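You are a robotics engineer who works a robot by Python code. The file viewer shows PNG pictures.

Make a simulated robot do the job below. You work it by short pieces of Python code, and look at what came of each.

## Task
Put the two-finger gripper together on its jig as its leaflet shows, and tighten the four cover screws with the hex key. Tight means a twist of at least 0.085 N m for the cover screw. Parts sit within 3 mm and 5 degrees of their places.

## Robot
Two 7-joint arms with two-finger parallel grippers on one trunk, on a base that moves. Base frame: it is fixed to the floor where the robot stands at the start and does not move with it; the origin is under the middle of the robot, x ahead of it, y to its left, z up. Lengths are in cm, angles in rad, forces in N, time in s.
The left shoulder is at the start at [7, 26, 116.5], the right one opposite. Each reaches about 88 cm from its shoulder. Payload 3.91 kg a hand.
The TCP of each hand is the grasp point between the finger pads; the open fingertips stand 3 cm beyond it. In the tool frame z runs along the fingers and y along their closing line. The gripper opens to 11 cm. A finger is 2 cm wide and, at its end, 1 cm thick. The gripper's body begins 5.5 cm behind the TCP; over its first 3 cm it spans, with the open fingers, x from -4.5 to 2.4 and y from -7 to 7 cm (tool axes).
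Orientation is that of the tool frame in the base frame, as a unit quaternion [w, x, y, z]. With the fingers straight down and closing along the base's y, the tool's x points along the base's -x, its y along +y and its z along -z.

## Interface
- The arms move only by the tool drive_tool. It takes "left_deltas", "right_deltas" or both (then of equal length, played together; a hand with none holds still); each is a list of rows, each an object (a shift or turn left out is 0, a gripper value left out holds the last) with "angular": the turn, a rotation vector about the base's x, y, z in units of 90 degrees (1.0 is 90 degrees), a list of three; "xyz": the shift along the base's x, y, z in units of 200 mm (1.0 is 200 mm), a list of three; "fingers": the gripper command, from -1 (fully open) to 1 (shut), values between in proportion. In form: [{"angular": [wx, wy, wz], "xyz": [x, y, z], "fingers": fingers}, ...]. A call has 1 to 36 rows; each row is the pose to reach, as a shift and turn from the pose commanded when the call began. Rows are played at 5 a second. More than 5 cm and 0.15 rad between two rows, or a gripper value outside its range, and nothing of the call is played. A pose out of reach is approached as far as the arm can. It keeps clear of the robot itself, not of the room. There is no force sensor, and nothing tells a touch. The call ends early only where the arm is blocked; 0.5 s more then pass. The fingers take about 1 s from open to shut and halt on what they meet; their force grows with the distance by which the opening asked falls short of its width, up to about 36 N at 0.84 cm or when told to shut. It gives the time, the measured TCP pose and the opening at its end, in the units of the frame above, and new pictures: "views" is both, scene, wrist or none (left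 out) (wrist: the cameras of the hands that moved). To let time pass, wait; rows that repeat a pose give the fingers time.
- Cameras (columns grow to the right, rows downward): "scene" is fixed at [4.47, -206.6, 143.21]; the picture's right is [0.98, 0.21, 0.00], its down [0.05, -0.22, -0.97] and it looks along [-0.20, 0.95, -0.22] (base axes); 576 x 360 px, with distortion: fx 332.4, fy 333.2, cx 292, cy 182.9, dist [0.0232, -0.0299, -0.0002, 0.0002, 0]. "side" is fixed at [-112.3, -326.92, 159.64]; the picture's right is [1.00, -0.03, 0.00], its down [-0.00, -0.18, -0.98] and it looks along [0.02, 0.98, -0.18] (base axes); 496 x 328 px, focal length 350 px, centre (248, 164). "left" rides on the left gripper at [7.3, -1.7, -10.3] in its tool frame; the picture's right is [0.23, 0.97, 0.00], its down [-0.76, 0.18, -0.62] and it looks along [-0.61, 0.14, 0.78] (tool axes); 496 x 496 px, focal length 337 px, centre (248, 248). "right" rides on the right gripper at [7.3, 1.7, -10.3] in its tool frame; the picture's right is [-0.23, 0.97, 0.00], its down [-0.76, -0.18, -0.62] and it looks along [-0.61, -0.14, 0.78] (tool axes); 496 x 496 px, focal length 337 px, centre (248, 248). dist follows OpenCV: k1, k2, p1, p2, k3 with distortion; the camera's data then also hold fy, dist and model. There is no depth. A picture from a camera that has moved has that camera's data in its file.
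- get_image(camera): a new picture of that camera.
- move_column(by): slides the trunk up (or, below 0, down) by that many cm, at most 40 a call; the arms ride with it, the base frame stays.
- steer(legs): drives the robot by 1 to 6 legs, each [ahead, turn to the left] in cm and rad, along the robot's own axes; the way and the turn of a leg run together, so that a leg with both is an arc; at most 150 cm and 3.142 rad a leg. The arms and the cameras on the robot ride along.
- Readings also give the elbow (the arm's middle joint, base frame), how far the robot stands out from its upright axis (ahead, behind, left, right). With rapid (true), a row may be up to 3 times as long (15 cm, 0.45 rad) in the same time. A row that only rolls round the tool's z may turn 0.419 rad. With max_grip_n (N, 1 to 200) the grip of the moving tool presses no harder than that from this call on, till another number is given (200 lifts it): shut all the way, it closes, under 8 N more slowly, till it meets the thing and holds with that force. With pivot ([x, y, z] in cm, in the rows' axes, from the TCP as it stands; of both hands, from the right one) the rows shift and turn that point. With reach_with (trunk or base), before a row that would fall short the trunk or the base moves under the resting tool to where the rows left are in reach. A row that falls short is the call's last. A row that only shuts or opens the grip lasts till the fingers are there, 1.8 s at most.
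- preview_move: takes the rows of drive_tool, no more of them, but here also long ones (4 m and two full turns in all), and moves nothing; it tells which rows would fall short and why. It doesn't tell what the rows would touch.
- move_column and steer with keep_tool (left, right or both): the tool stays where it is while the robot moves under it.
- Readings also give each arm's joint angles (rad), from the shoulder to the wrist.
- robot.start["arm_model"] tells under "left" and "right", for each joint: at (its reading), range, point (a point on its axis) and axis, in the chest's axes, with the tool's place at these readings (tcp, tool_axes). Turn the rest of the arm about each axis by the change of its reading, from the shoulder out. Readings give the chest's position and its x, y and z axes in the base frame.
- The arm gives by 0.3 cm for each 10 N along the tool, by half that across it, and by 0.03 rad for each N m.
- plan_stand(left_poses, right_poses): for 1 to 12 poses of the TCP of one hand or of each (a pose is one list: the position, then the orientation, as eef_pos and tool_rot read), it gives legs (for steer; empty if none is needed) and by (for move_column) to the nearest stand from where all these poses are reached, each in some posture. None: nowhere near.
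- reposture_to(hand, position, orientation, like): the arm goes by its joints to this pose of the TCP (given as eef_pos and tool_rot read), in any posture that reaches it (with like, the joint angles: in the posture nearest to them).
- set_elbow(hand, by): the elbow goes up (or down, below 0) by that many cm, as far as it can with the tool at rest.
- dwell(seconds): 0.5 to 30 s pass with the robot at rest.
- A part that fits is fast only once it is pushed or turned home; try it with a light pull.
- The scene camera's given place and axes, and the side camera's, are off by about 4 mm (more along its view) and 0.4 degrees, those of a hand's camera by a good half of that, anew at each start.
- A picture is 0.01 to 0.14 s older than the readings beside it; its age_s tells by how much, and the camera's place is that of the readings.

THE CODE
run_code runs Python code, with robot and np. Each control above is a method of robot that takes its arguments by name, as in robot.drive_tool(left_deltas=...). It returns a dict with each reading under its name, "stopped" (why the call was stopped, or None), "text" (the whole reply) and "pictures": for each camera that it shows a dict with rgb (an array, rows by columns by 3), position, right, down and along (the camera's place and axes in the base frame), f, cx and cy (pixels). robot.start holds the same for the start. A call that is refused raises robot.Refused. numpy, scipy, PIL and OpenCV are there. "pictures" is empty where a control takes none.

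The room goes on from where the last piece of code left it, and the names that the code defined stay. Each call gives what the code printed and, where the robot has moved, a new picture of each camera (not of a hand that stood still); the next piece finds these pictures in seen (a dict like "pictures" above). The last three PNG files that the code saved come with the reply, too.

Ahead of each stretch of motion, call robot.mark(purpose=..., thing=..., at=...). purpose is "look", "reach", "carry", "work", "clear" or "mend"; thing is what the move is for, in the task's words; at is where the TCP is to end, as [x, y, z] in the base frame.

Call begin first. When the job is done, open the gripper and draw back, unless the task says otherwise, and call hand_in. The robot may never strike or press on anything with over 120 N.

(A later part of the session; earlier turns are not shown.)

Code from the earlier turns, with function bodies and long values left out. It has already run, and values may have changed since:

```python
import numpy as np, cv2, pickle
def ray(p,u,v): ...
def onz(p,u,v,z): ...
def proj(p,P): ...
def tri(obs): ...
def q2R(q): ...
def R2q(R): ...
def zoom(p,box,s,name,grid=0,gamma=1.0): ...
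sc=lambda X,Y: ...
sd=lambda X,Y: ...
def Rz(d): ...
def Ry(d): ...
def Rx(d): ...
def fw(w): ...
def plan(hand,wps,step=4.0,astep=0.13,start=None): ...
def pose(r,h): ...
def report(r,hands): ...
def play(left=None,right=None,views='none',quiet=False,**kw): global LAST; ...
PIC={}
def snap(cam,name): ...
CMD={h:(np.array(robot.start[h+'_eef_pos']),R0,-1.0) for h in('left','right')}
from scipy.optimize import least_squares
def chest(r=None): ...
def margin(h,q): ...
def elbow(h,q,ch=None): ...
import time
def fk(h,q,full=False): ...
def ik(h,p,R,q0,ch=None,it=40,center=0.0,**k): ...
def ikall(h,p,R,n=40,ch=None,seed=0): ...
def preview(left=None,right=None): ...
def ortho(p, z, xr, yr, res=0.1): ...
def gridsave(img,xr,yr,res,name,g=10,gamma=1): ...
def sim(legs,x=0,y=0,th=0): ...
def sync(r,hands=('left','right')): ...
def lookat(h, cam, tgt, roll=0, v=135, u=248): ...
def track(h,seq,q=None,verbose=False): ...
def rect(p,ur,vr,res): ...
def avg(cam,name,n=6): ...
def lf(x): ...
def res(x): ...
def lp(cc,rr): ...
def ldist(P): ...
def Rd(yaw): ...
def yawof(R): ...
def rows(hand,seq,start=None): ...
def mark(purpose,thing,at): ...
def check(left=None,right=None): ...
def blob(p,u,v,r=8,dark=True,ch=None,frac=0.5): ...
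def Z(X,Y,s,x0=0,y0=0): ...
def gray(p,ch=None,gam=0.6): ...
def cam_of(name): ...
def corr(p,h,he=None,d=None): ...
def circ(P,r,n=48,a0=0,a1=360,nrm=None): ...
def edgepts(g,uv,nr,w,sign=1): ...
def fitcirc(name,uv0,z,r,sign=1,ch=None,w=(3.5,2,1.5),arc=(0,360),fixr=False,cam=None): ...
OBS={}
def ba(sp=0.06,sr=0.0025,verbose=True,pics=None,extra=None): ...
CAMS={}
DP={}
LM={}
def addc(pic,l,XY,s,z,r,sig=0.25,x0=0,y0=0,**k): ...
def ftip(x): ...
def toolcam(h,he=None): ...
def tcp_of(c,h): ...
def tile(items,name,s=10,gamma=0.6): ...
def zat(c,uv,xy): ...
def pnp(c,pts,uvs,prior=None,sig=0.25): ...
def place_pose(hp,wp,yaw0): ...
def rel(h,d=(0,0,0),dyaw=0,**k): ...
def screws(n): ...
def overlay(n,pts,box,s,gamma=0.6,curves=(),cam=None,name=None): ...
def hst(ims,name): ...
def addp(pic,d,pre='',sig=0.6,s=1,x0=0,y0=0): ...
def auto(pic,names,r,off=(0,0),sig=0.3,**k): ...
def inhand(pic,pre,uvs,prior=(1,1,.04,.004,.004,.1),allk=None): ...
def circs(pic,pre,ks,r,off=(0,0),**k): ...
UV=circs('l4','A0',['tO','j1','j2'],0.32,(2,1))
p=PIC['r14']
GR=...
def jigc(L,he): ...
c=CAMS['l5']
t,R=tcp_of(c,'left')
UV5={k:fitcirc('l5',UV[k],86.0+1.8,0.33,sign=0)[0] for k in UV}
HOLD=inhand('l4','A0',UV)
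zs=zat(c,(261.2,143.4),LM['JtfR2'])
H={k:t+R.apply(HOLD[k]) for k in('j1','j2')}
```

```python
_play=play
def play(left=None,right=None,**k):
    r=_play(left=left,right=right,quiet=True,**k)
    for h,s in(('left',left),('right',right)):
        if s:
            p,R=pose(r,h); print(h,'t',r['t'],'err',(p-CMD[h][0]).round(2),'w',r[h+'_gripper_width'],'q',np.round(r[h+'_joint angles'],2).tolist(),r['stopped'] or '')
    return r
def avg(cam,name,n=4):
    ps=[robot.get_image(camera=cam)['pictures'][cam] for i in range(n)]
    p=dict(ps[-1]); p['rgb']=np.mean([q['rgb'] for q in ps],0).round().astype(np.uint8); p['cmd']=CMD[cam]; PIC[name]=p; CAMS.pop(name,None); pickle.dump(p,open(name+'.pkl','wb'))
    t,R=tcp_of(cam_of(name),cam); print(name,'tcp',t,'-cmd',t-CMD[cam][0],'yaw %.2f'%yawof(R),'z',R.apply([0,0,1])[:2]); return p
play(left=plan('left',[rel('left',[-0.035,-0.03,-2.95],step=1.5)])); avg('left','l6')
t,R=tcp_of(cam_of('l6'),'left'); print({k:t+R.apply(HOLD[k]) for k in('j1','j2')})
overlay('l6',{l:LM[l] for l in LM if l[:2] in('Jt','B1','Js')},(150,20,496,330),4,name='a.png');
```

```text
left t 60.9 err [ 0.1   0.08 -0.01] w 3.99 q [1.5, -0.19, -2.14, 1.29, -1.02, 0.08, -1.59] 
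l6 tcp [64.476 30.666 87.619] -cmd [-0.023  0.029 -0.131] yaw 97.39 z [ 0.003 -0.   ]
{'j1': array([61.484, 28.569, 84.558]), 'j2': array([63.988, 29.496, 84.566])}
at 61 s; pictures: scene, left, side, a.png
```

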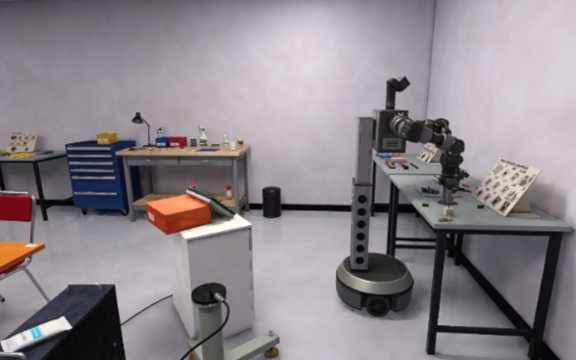

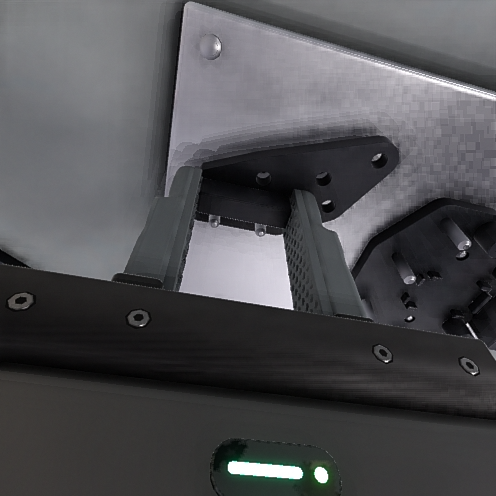

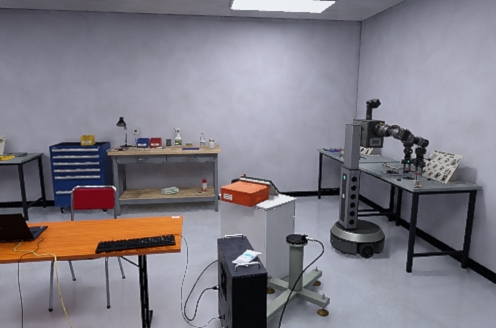

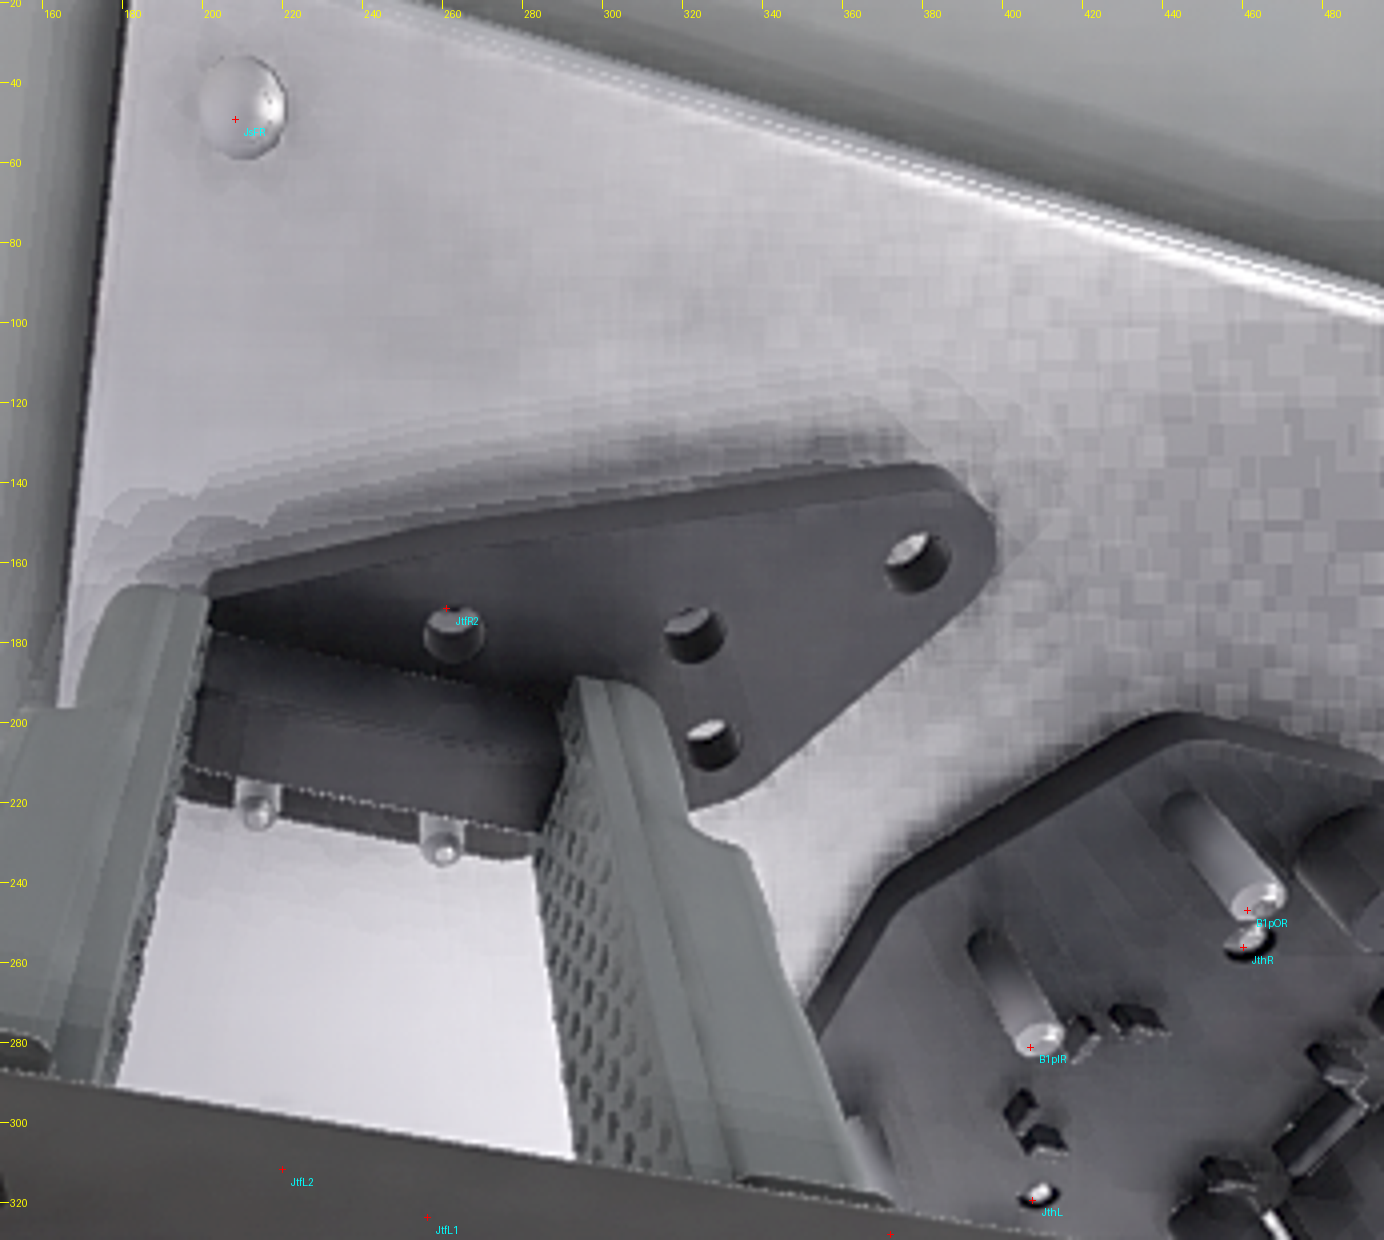

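```python
def loc(pic,sp=0.07,sr=0.0015):
    h='left' if pic[0]=='l' else 'right'; ks=[k[1] for k in OBS if k[0]==pic and k[1] in LM]
    P=np.array([LM[k] for k in ks]); o=np.array([OBS[pic,k] for k in ks])
    f=lambda d:np.r_[((proj(corr(PIC[pic],h,None,d),P)-o[:,:2])/o[:,2:]).ravel(),d/np.r_[[sp]*3,[sr]*3]]
    s=least_squares(f,np.zeros(6),loss='soft_l1',f_scale=2,x_scale=[.1]*3+[.003]*3); DP[pic]=s.x; CAMS[pic]=corr(PIC[pic],h,None,s.x)
    e=np.linalg.norm(proj(CAMS[pic],P)-o[:,:2],axis=1); t,R=tcp_of(CAMS[pic],h)
    print('loc',pic,s.x[:3],np.degrees(s.x[3:]).round(2),'res',dict(zip(ks,e.round(2).tolist())),'tcp',t,'-cmd',t-PIC[pic]['cmd'][0] if 'cmd' in PIC[pic] else '')
    return t,R
addp('l6',{'JsFR':(243,107),'B1pOR':(1258,899),'B1pIR':(1038,1038),'JthR':(1251,938),'JthL':(1040,1193)},'',0.5,4,150,20)
t,R=loc('l6'); print({k:t+R.apply(HOLD[k]) for k in('j1','j2')})
```

```text
loc l6 [0.048 0.128 0.046] [-0.    0.01 -0.06] res {'JsFR': 0.15, 'B1pOR': 0.42, 'B1pIR': 0.2, 'JthR': 0.19, 'JthL': 0.15} tcp [64.525 30.795 87.665] -cmd [ 0.026  0.157 -0.085]
{'j1': array([61.53 , 28.701, 84.604]), 'j2': array([64.035, 29.625, 84.612])}
at 61 s; pictures: none, as the robot has not moved
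```

```python
play(left=plan('left',[rel('left',[0.01,-0.06,-1.1],step=0.35,hold=1)])); avg('left','l7')
overlay('l7',{l:LM[l] for l in LM if l[:2] in('Jt','B1','Js')},(190,130,496,300),4,name='a.png');
```

```text
left t 62.1 err [0.04 0.09 0.3 ] w 3.99 q [1.48, -0.2, -2.15, 1.27, -1.0, 0.08, -1.61] 
l7 tcp [64.592 30.538 86.79 ] -cmd [ 0.083 -0.039  0.14 ] yaw 97.16 z [ 0.002 -0.002]
at 62 s; pictures: scene, left, side, a.png
```

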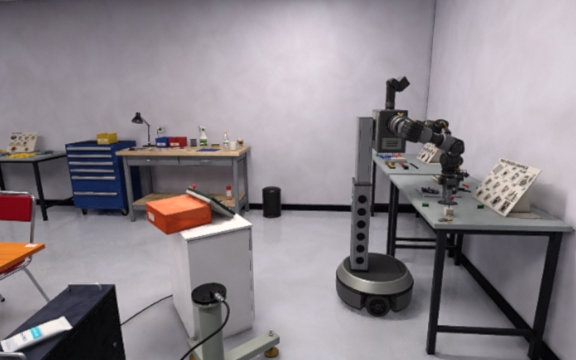

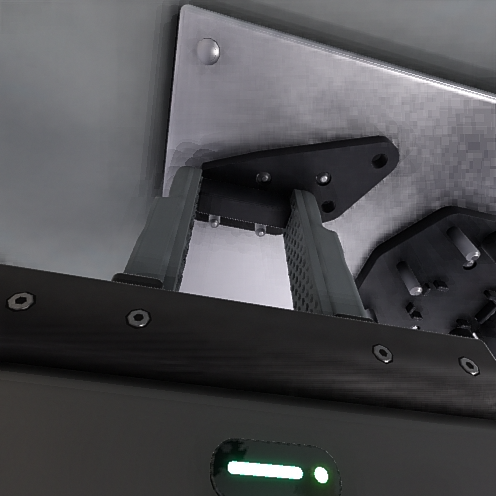

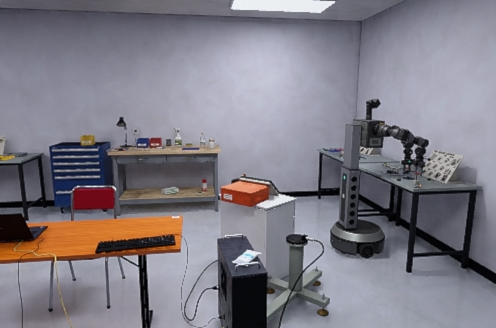

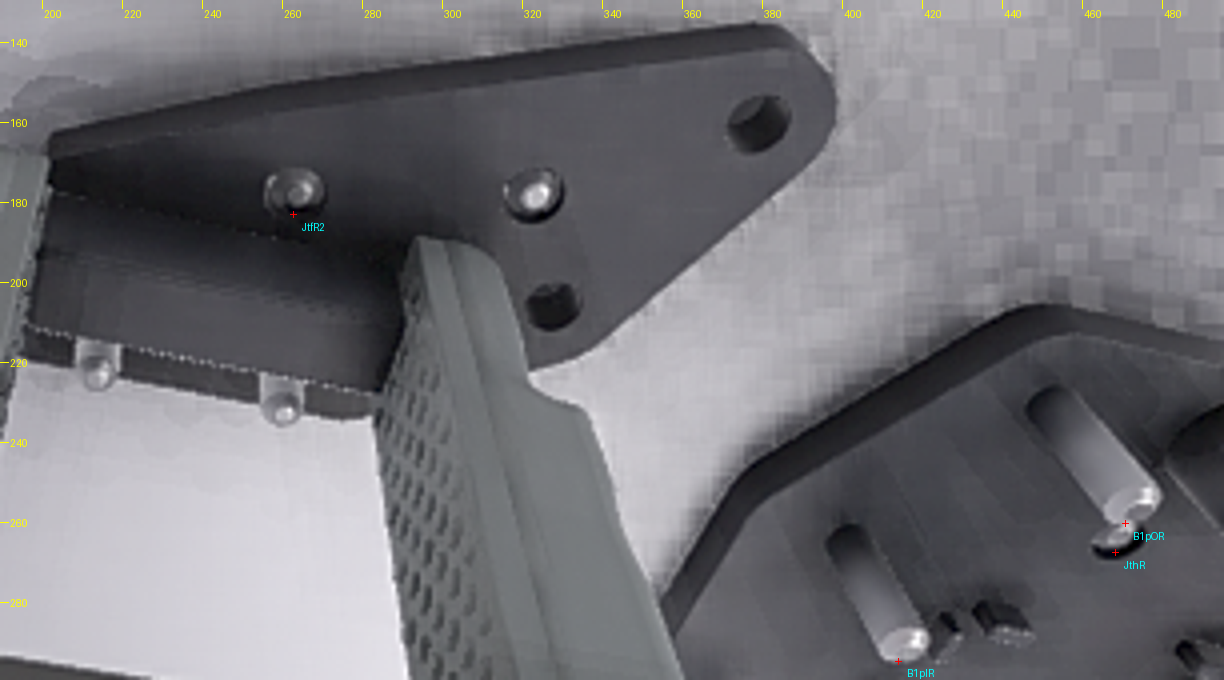

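```python
mark('clear','right finger',[64.5,31,92])
play(left=plan('left',[dict(w=5.6),rel('left',[0,0,3],step=1.5),dict(p=[66,33,94])])); avg('left','l8')
mark('reach','left finger',[73.5,45.5,86])
play(left=plan('left',[dict(p=[73.8,44.5,94],R=Rd(93))])); avg('left','l9')
overlay('l8',{l:LM[l] for l in LM if l[:2] in('Jt','B1','Js')},(120,0,496,300),3,name='a.png');
zoom(PIC['l9'],(0,0,496,300),3,'b.png',20,0.6)
```

```text
left t 63.9 err [ 0.02 -0.04 -0.01] w 5.6 q [1.63, -0.11, -2.08, 1.4, -1.07, 0.14, -1.58] 
l8 tcp [66.097 33.055 94.073] -cmd [0.097 0.055 0.073] yaw 97.10 z [ 0.002 -0.002]
left t 65.3 err [-0.03 -0.07  0.03] w 5.6 q [1.65, 0.04, -2.2, 1.21, -1.0, 0.29, -1.96] 
l9 tcp [73.772 44.584 93.926] -cmd [-0.028  0.084 -0.074] yaw 93.25 z [-0.004  0.001]
at 65 s; pictures: scene, left, side, a.png, b.png
```

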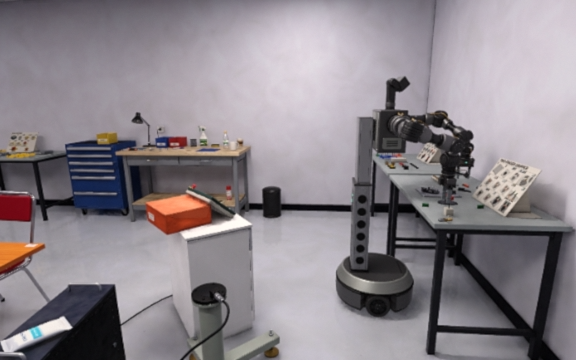

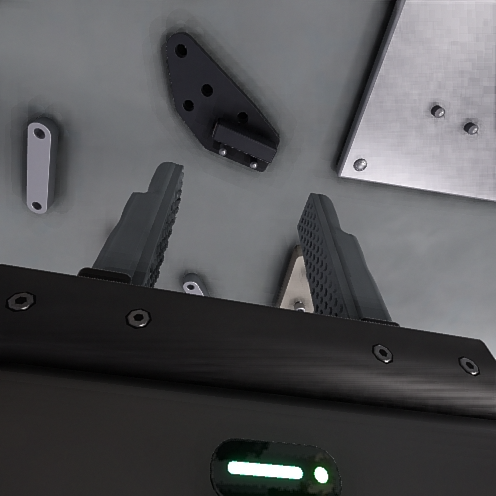

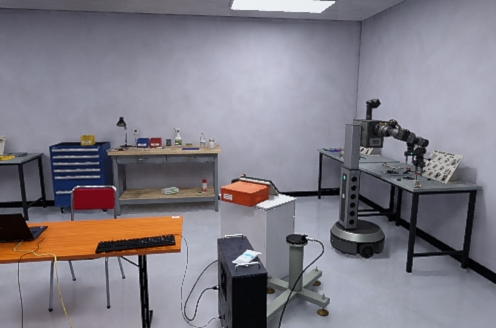

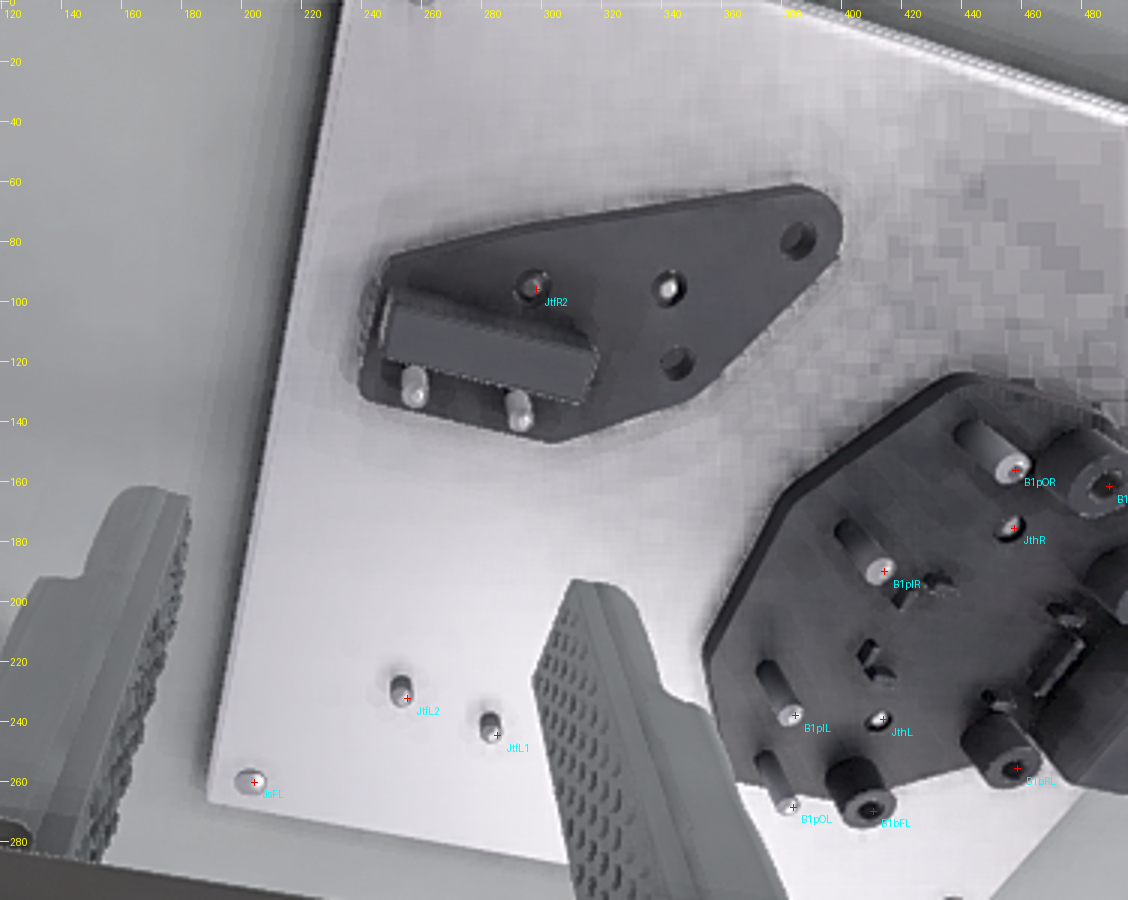

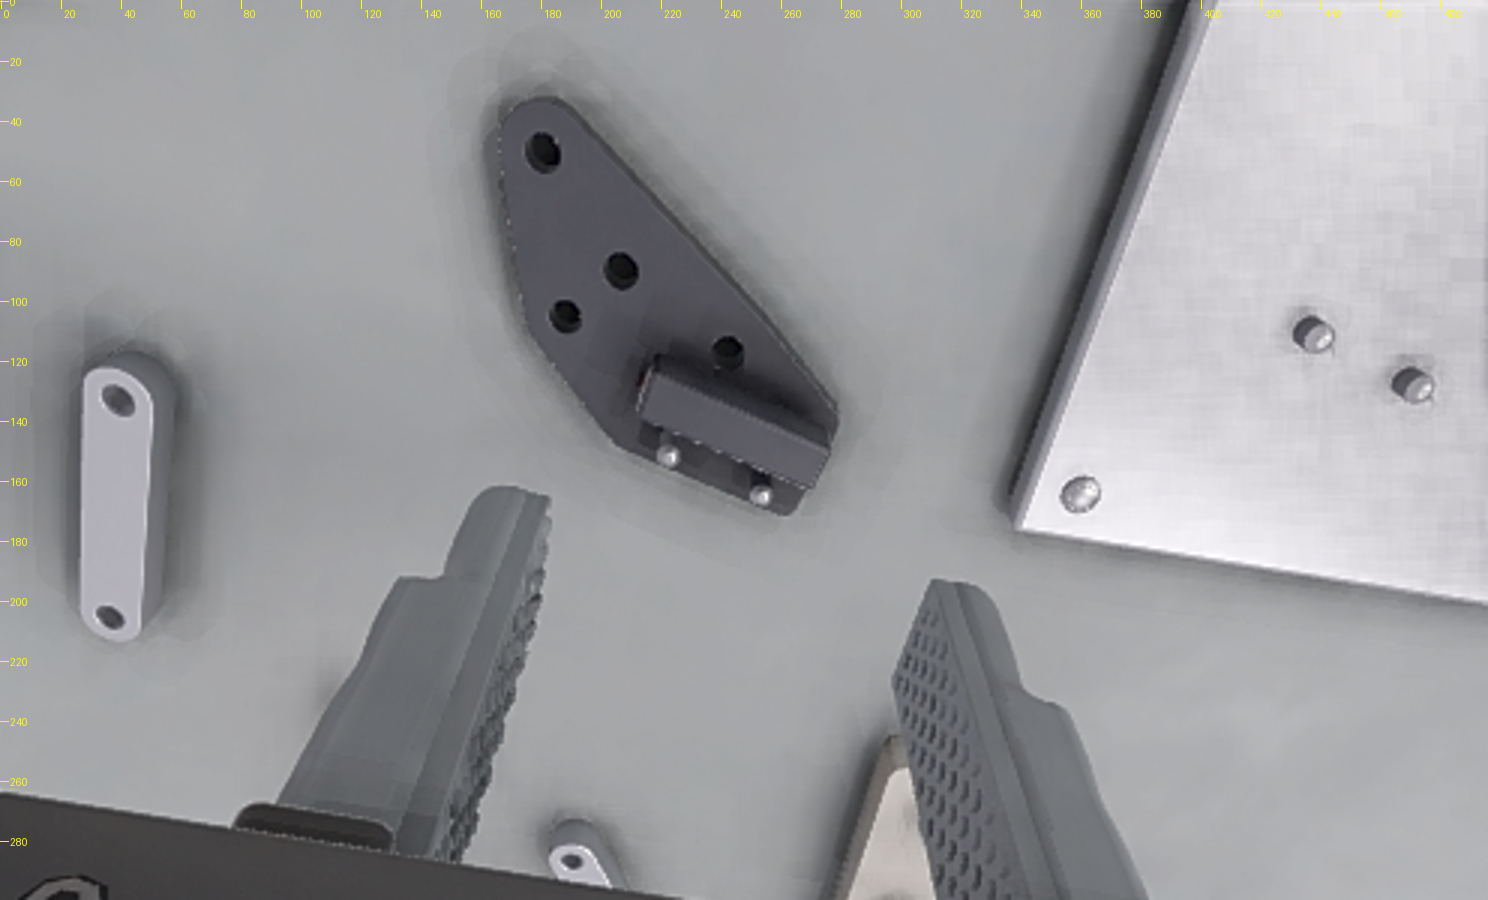

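```python
src=open('lib8.py').read().replace("sp=0.04,sr=0.0015","sp=0.07,sr=0.0015"); open('lib8.py','w').write(src); exec(src)
def model_fit(cam,model,uvs,z0,yaw0,xy0,freez=0.05):
    """model: name->local xyz; fits x,y,z,yaw"""
    ks=list(uvs); M=np.array([model[k] for k in ks]); U=np.array([uvs[k] for k in ks])
    s=least_squares(lambda x:np.r_[((proj(cam,Rz(x[3]).apply(M)+x[:3])-U)/0.3).ravel(),(x[2]-z0)/freez],[*xy0,z0,yaw0],loss='soft_l1')
    print('fit',s.x,'worst px %.2f'%(np.abs(s.fun[:-1]).max()*.3)); return s.x,{k:Rz(s.x[3]).apply(v)+s.x[:3] for k,v in model.items()}
# finger model: origin rib centre at plate-top level, +x to the tip
ctr=np.mean([LM['A0'+k] for k in('rBI','rBO','rFI','rFO')],0); ctr[2]=LM['A0j1'][2]; f=LM['A0p2']-LM['A0p1']; a=np.degrees(np.arctan2(f[1],f[0]))
FR={l[2:]:Rz(-a).apply(LM[l]-ctr) for l in LM if l[:2]=='A0'}; FL={k:v*[1,-1,1] for k,v in FR.items()}; print(FR)
addp('l9',{'JsFL':(1081,494),'JtfL2':(1322,339),'JtfL1':(1421,389)},'',0.5,3); loc('l9')
UV={k:fitcirc('l9',Z(*XY,3),82.77,0.325)[0] for k,XY in dict(tO=(542,152),j1=(621,271),tI=(565,316),j2=(728,353)).items()}
x,W=model_fit(cam_of('l9'),FL,UV,82.77,180,[73.8,45])
for k in W: LM['F0'+k]=W[k]
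for k in UV: OBS['l9','F0'+k]=(*UV[k],0.3)
print(proj(cam_of('l9'),W['p1']),Z(668,457,3),proj(cam_of('l9'),W['p2']),Z(761,496,3))
t,R=tcp_of(cam_of('l9'),'left'); err=(t-CMD['left'][0])*[1,1,0]
g=np.array([x[0],x[1],x[2]+0.3+2.85])-err; yw=x[3]-90-(yawof(R)-93)
play(left=plan('left',[dict(p=g+[0,0,2.6],R=Rd(yw),step=3)])); avg('left','l10')
overlay('l10',{l:LM[l] for l in LM if l[:2] in('F0','Jt','Js')},(100,80,496,280),3,name='a.png');
```

```text
{'tO': array([-5.274, -2.975, -0.001]), 'tI': array([-3.963, -0.333, -0.001]), 'j1': array([-3.229, -1.638,  0.   ]), 'j2': array([-0.622, -1.059,  0.005]), 'p1': array([-1.027,  1.162,  0.973]), 'p2': array([1.165, 1.162, 0.953]), 'rBI': array([-2.016,  0.472,  1.362]), 'rBO': array([-1.922, -0.467,  1.395]), 'rFI': array([1.962, 0.501, 1.233]), 'rFO': array([ 1.976, -0.506,  1.425])}
loc l9 [-0.024 -0.119  0.116] [-0.04  0.04  0.02] res {'JsFL': 1.65, 'JtfL2': 0.53, 'JtfL1': 0.62} tcp [73.748 44.465 94.042] -cmd [-0.052 -0.035  0.042]
fit [ 73.665  44.663  82.796 171.953] worst px 0.23
[222.216 151.469] (222.33333333333334, 152.0) [252.912 164.499] (253.33333333333334, 165.0)
left t 66.1 err [ 0.01  0.05 -0.09] w 5.6 q [1.53, 0.01, -2.23, 1.1, -0.95, 0.24, -2.21] 
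l10 tcp [73.654 44.6   88.35 ] -cmd [-0.062 -0.098 -0.197] yaw 81.73 z [0.003 0.   ]
at 66 s; pictures: scene, left, side, a.png
```

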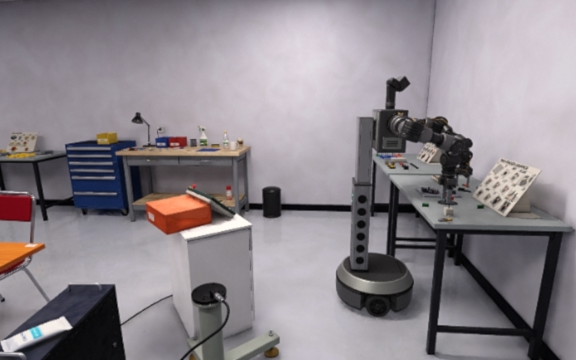

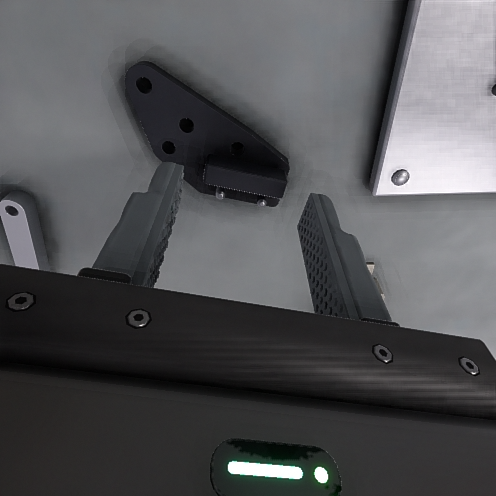

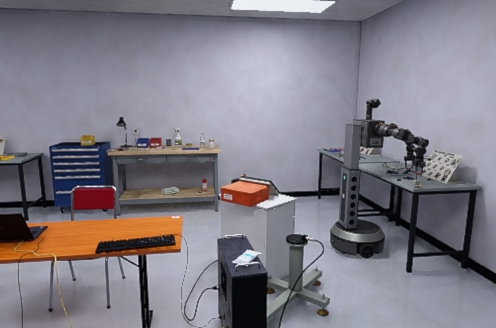

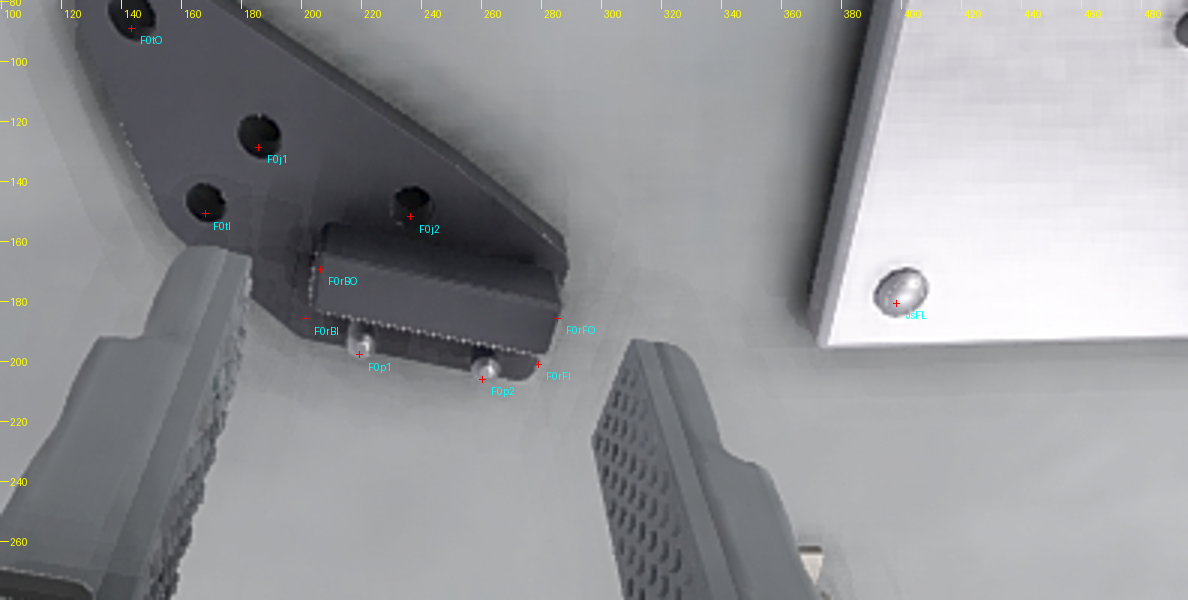

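```python
auto('l10',['F0tO','F0tI','F0j1','F0j2'],0.325,(0,-3.5)); addp('l10',{'JsFL':(900,292)},'',0.6,3,100,80)
t,R=loc('l10'); 
d=np.array([x[0],x[1],x[2]+0.25+2.87])-t; print(d,yawof(R),x[3]-90)
play(left=plan('left',[rel('left',d,step=1.5),dict(w=0)])); avg('left','l11')
UV=circs('l11','F0',['tO','j1','j2'],0.325,(0,-2))
HOLD=inhand('l11','F0',UV,prior=(1,1,.1,.004,.004,.1)); print(HOLD)
overlay('l11',{l:LM[l] for l in LM if l[:2] in('F0','Jt','Js')},(100,80,496,280),3,name='a.png');
```

```text
l10 F0tO [143.677  84.934] r 0.335 e 0.10 n 48
l10 F0tI [168.217 147.267] r 0.326 e 0.10 n 48
l10 F0j1 [186.155 125.074] r 0.342 e 0.18 n 48
l10 F0j2 [237.411 148.564] r 0.344 e 0.24 n 35
loc l10 [0.025 0.163 0.03 ] [ 0.02  0.01 -0.01] res {'F0tO': 0.02, 'F0tI': 0.25, 'F0j1': 0.07, 'F0j2': 0.31, 'JsFL': 0.51} tcp [73.679 44.763 88.38 ] -cmd [-0.038  0.065 -0.167]
[-0.014 -0.1   -2.463] 81.72021451755127 81.95302990275061
left t 67.7 err [-0.    0.   -0.02] w 4.01 q [1.47, -0.0, -2.21, 1.02, -0.96, 0.22, -2.26] 
l11 tcp [73.767 44.609 85.937] -cmd [ 0.065  0.01  -0.146] yaw 81.74 z [0.001 0.001]
tO [128.069 101.648] r 0.333 e 0.12 n 48
j1 [177.298 145.812] r 0.345 e 0.19 n 48
j2 [235.226 171.275] r 0.347 e 0.24 n 44
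inhand [ 0.108 -0.099  0.006  0.     0.    -0.001] worst px 0.10 tcp [73.767 44.609 85.937]
{'tO': array([ 3.005, -5.292,  3.137]), 'tI': array([ 0.367, -3.974,  3.138]), 'j1': array([ 1.674, -3.243,  3.135]), 'j2': array([ 1.101, -0.635,  3.128]), 'p1': array([-1.122, -1.034,  2.163]), 'p2': array([-1.116,  1.157,  2.18 ]), 'rBI': array([-0.434, -2.026,  1.774]), 'rBO': array([ 0.504, -1.935,  1.74 ]), 'rFI': array([-0.453,  1.952,  1.899]), 'rFO': array([0.554, 1.963, 1.706])}
at 68 s; pictures: scene, left, side, a.png
```

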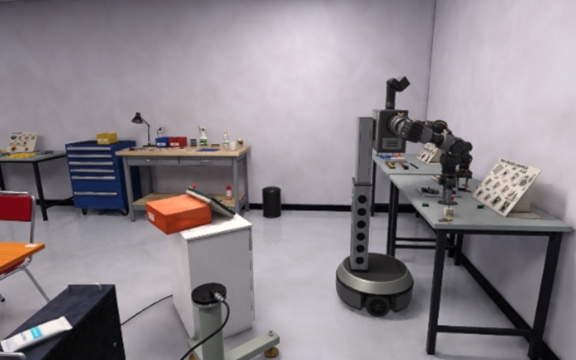

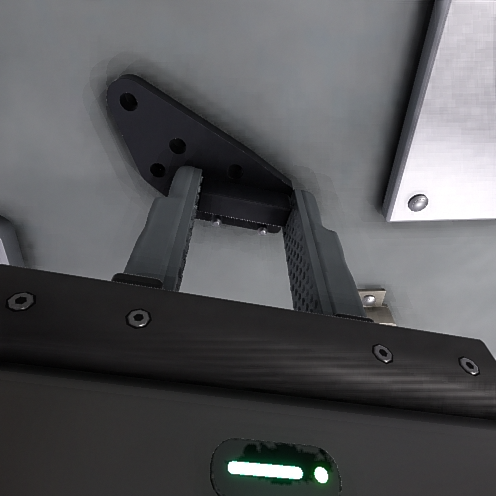

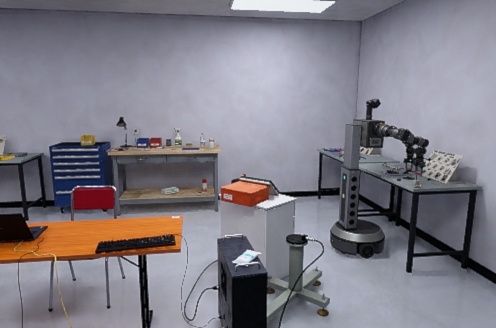

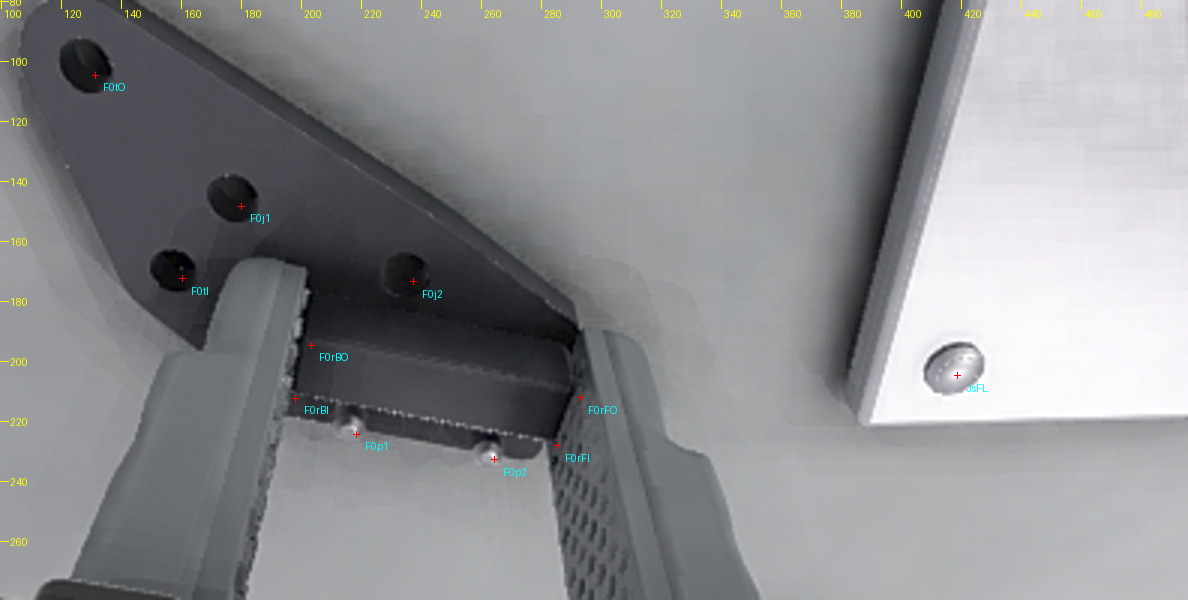

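```python
xy,yw,e=place_pose([HOLD['j1'],HOLD['j2']],[LM['JtfL1'],LM['JtfL2']],276); print(xy,yw,e)
y0=yawof(CMD['left'][1])%360
s=plan('left',[rel('left',[0,0,2.5],step=1.5),dict(p=[72,44,91.5],rv=[0,0,np.radians(35)]),dict(p=[*xy,91.0],rv=[0,0,np.radians(yw-y0-35)])],astep=0.148)
print(len(s),track('left',s))
mark('carry','left finger',[*xy,86.9])
play(left=s); avg('left','l12')
overlay('l12',{l:LM[l] for l in LM if l[:2] in('Jt','B1','Js')},(0,0,400,300),4,name='a.png');
```

```text
[63.593 38.512] 276.090836345167 0.01244390915017135
26 (array([ 1.532,  0.058, -2.011,  1.555, -1.128, -0.032,  1.502]), np.float64(0.32676751916915636), np.float64(0.001136997751388991))
left t 73.4 err [-0.05  0.01  0.17] w 4.0 q [1.47, 0.08, -1.91, 1.53, -1.23, -0.09, 1.46] 
l12 tcp [63.594 38.499 90.934] -cmd [ 0.    -0.012 -0.066] yaw -83.82 z [-0.004  0.002]
at 73 s; pictures: scene, left, side, a.png
```

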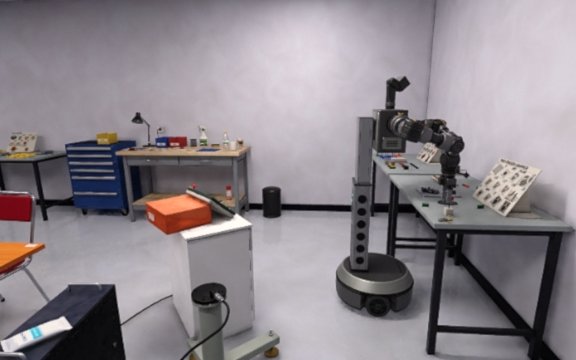

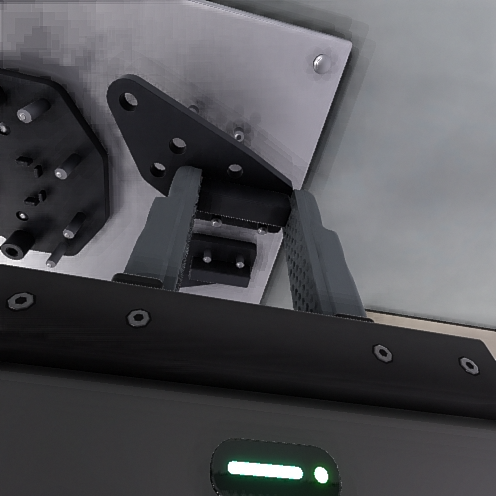

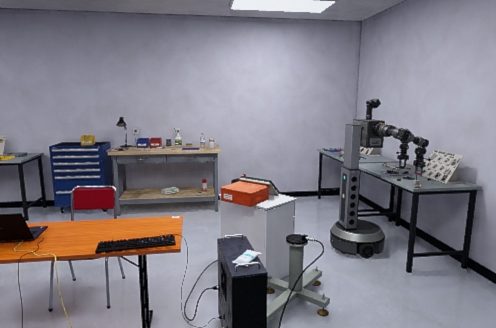

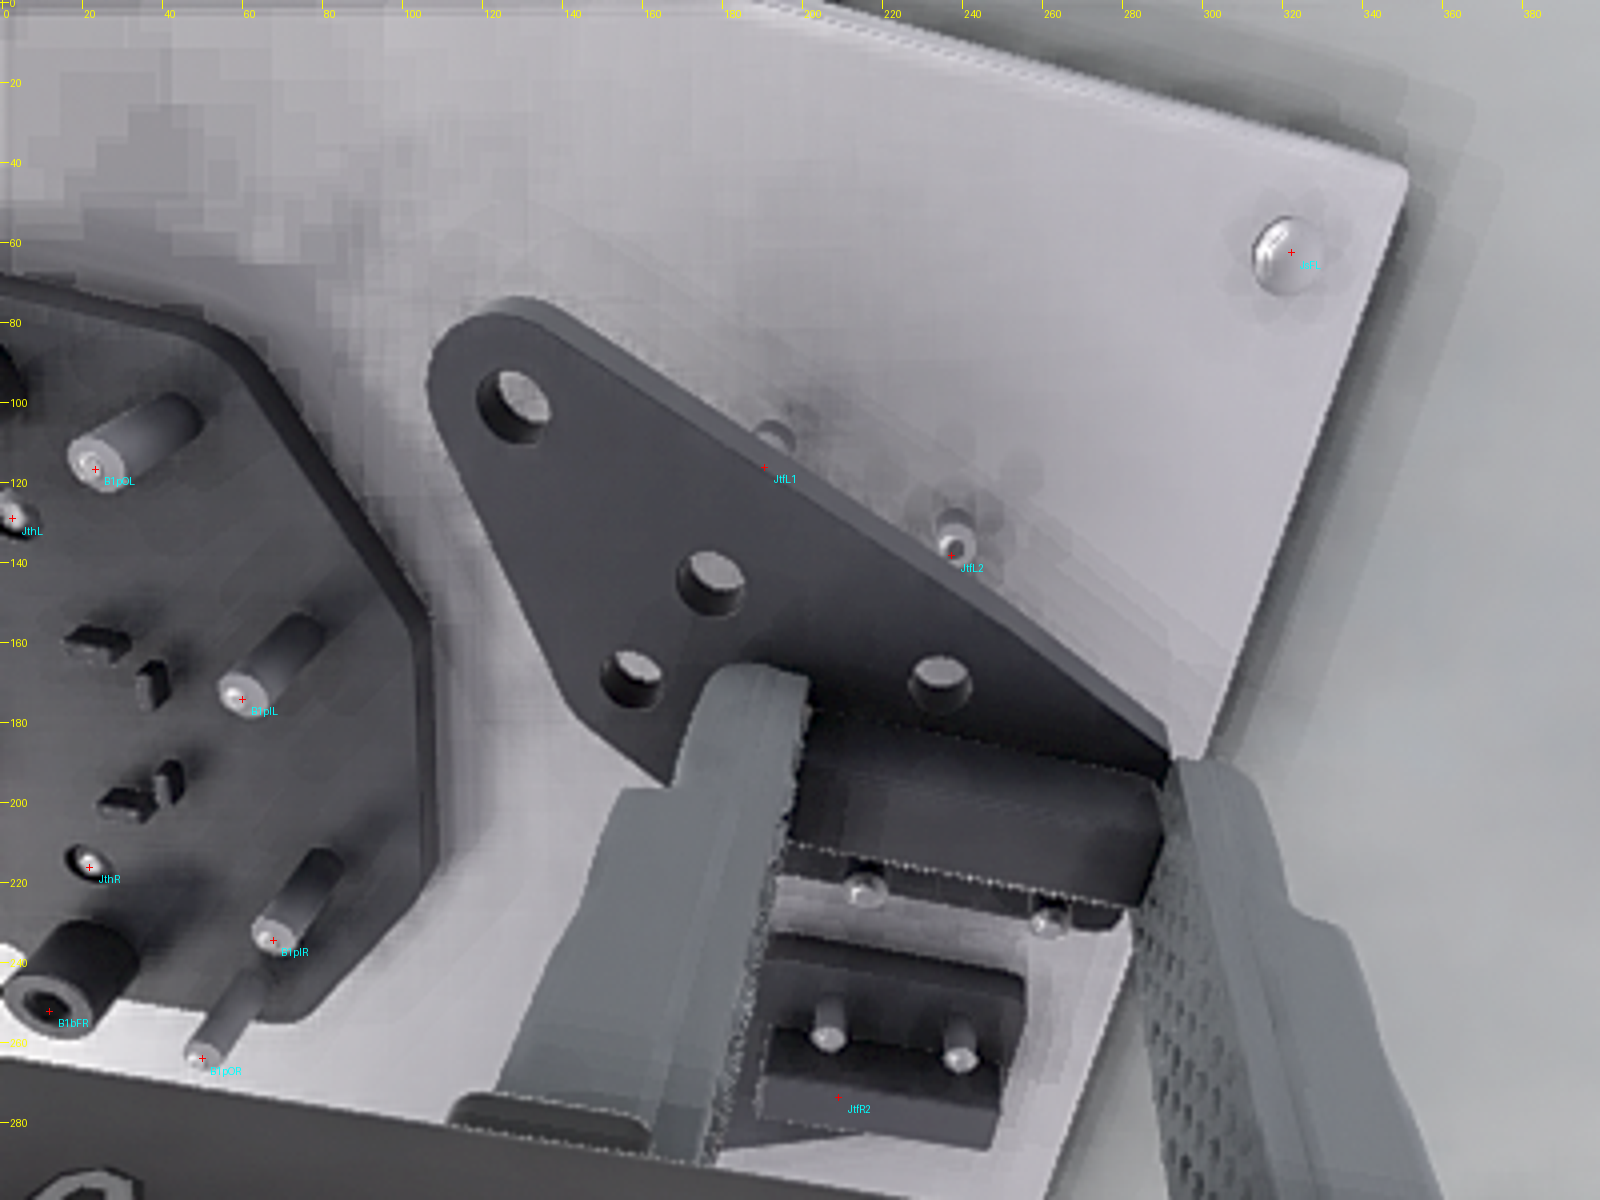

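```python
addp('l8',{'JtfR2':(533,288),'B1pOR':(1012,468),'B1pIR':(880,571),'B1pIL':(790,715),'B1pOL':(787,806),'JthR':(1010,526),'JthL':(879,719),'JtfL2':(402,700),'JtfL1':(491,735),'JsFL':(250,782),'JtfR1':(669,289),'B1bFR':(1107,485),'B1bFL':(869,809),'B1bRL':(1014,768),'A1p1':(520,421),'A1p2':(415,396)},'',0.45,3,120,0)
addc('l8','A1tO',(798,241),3,83.8,0.32,x0=120,sig=.3); addc('l8','A1tI',(676,363),3,83.8,0.32,x0=120,sig=.3)
addp('l12',{'JsFL':(1288,256),'JtfL2':(955,548),'B1pOL':(96,463),'B1pIL':(243,695),'B1pIR':(274,936),'B1pOR':(203,1055),'JthR':(89,863),'JthL':(11,516),'B1bFR':(47,1007),'A1p1':(828,1037),'A1p2':(961,1059)},'',0.4,4)
addp('l7',{'JtfR2':(296,190),'JtfR1':(534,194),'B1pOR':(1133,503),'B1pIR':(904,643),'A1p1':(283,411),'A1p2':(96,374)},'',0.45,4,190,130); addp('l7',{'JsFR':(208,51)},'',0.8)
addc('l7','A1tO',(759,124),4,83.8,0.32,x0=190,y0=130,sig=.3)
LM['A1tI']=onz(cam_of('l8'),*OBS['l8','A1tI'][:2],83.8); LM['JtfR1']=LM['JfR1']+[0,0,.58]
GR[2].append('JtfR1'); GR+=[['A1tO','A1tI'],['A1p1','A1p2'],['F0tO','F0tI','F0j1','F0j2']]
t0=time.time(); ba(extra=jigc); print(time.time()-t0)
for l in sorted(LM):
    if l[:2] in ('Jt','B1','A1','_t','Js'): print(l,LM[l])
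```

```text
l8 A1tO [385.702  79.858] r 0.340 e 0.10 n 48
l8 A1tI [345.364 120.848] r 0.339 e 0.14 n 47
l7 A1tO [379.222 160.499] r 0.334 e 0.21 n 48
cost 61.0 HE {'left': (array([ 0.111, -0.029, -0.487]), array([0.13, 0.3 , 0.03])), 'right': (array([ 0.092, -0.003,  0.447]), array([ 0.07,  0.07, -0.26]))}
l0 [-0.043  0.092 -0.029] [0.027 0.034 0.049] rms 0.40 worst A0rFO 0.73
l1 [ 0.037 -0.121  0.047] [-0.074 -0.022  0.01 ] rms 0.07 worst A0tO 0.10
l10 [0.005 0.11  0.009] [0.012 0.003 0.01 ] rms 0.12 worst F0j2 0.18
l12 [ 0.004  0.015 -0.008] [-0.007 -0.016  0.017] rms 0.23 worst JthL 0.42
l2 [-0.005  0.017  0.025] [-0.026 -0.023 -0.046] rms 0.39 worst A0rBO 0.99
l3 [-0.064  0.022  0.034] [0.015 0.006 0.004] rms 0.31 worst A0rBO 0.79
l5 [-0.006 -0.119 -0.015] [ 0.013 -0.023 -0.013] rms 0.27 worst JsFR 0.47
l6 [0.078 0.062 0.001] [-0.001 -0.005 -0.038] rms 0.15 worst B1pOR 0.25
l7 [-0.028  0.157  0.031] [ 0.001 -0.021 -0.011] rms 0.21 worst JtfR2 0.36
l8 [-0.059 -0.059 -0.06 ] [0.006 0.045 0.062] rms 0.31 worst JtfR2 0.55
l9 [-0.003 -0.129  0.017] [-0.033  0.01  -0.009] rms 0.23 worst JsFL 0.43
r1 [-0.019  0.013  0.012] [ 0.003 -0.014  0.005] rms 0.41 worst JsFR 0.75
r10 [-0.081  0.031 -0.106] [0.001 0.009 0.004] rms 0.26 worst JthL 0.31
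r11 [ 0.032 -0.018 -0.011] [-0.046 -0.004 -0.025] rms 0.34 worst JthR 0.40
r14 [ 0.127 -0.079  0.004] [-0.012 -0.041 -0.025] rms 0.22 worst B1bFR 0.55
r2 [ 0.014 -0.03   0.009] [-0.029 -0.011  0.019] rms 0.23 worst JfR2 0.43
r5 [-0.001 -0.019 -0.019] [-0.006 -0.007 -0.006] rms 0.17 worst B0pOL 0.50
r6 [0.005 0.026 0.02 ] [ 0.024 -0.004  0.037] rms 0.09 worst B0pOL 0.15
r7 [-0.08   0.025 -0.013] [-0.004  0.02  -0.037] rms 0.20 worst G1k2 0.54
r8 [ 0.076 -0.037  0.004] [-0.002 -0.006 -0.019] rms 0.31 worst G1k2 0.42
r9 [0.031 0.032 0.028] [ 0.013 -0.017  0.005] rms 0.51 worst JfR2 0.51
25.88746476173401
A1p1 [63.386 31.669 84.807]
A1p2 [65.563 31.934 84.807]
A1tI [60.687 29.776 83.878]
A1tO [59.736 26.993 83.878]
B1bFL [50.657 37.702 85.245]
B1bFR [51.712 28.584 85.248]
B1bRL [48.141 35.259 85.247]
B1bRR [48.693 30.34  85.247]
B1pIL [54.733 35.513 85.769]
B1pIR [55.182 31.647 85.766]
B1pOL [53.124 37.982 85.763]
B1pOR [54.187 28.876 85.769]
JsFL [65.627 44.165 83.094]
JsFR [67.795 25.749 83.095]
JsNL [43.724 41.562 83.1  ]
JsNR [45.903 23.114 83.095]
JtfL1 [60.234 39.869 83.737]
JtfL2 [62.861 39.597 83.736]
JtfR1 [61.534 28.616 83.74 ]
JtfR2 [64.048 29.517 83.739]
JthL [51.023 35.895 83.75 ]
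JthR [51.668 30.345 83.739]
_tip [2.858 0.97  0.068]
at 73 s; pictures: none, as the robot has not moved
```

```python
src=open('lib8.py').read().replace("sp=0.07,sr=0.0015","sp=0.07,sr=0.0007"); open('lib8.py','w').write(src); exec(src)
loc.__defaults__=(0.07,0.0007)
def align(pic,hk,wp,t=None):
    h='left' if pic[0]=='l' else 'right'; t,R=tcp_of(cam_of(pic),h)
    H=np.array([t+R.apply(HOLD[k]) for k in hk]); wp=np.array(wp)
    s=least_squares(lambda x:((Rz(x[2]).apply(H-t)+t)[:,:2]+x[:2]-wp[:,:2]).ravel(),[0,0,0.]); print('held',H.round(3).tolist(),'shift',s.x[:2],'dyaw %.2f'%s.x[2],'res',np.abs(s.fun).max().round(3))
    return s.x[:2],s.x[2],H
x,W=model_fit(cam_of('l11'),FL,UV,82.8,172,[73.8,45],freez=.1); t,R=tcp_of(cam_of('l11'),'left'); HOLD={k:R.inv().apply(v-t) for k,v in W.items()}
d,dy,H=align('l12',['j1','j2'],[LM['JtfL1'],LM['JtfL2']])
dz=83.88+0.85-H[:,2].mean(); print(dz)
play(left=plan('left',[rel('left',[*d,dz],dy,step=1.5)])); avg('left','l13')
overlay('l13',{l:LM[l] for l in LM if l[:2] in('Jt','B1','Js','A1')},(0,30,400,300),3,name='a.png');
```

```text
fit [ 73.777  44.592  82.799 171.84 ] worst px 0.10
held [[60.187, 39.814, 87.802], [62.841, 39.523, 87.798]] shift [0.041 0.077] dyaw 0.35 res 0.015
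-3.0701124045086203
left t 74.5 err [ 0.03  0.02 -0.12] w 4.0 q [1.41, 0.07, -1.93, 1.47, -1.19, -0.12, 1.42] 
l13 tcp [63.75  38.618 87.984] -cmd [0.116 0.029 0.054] yaw -83.55 z [-0.002  0.003]
at 75 s; pictures: scene, left, side, a.png
```

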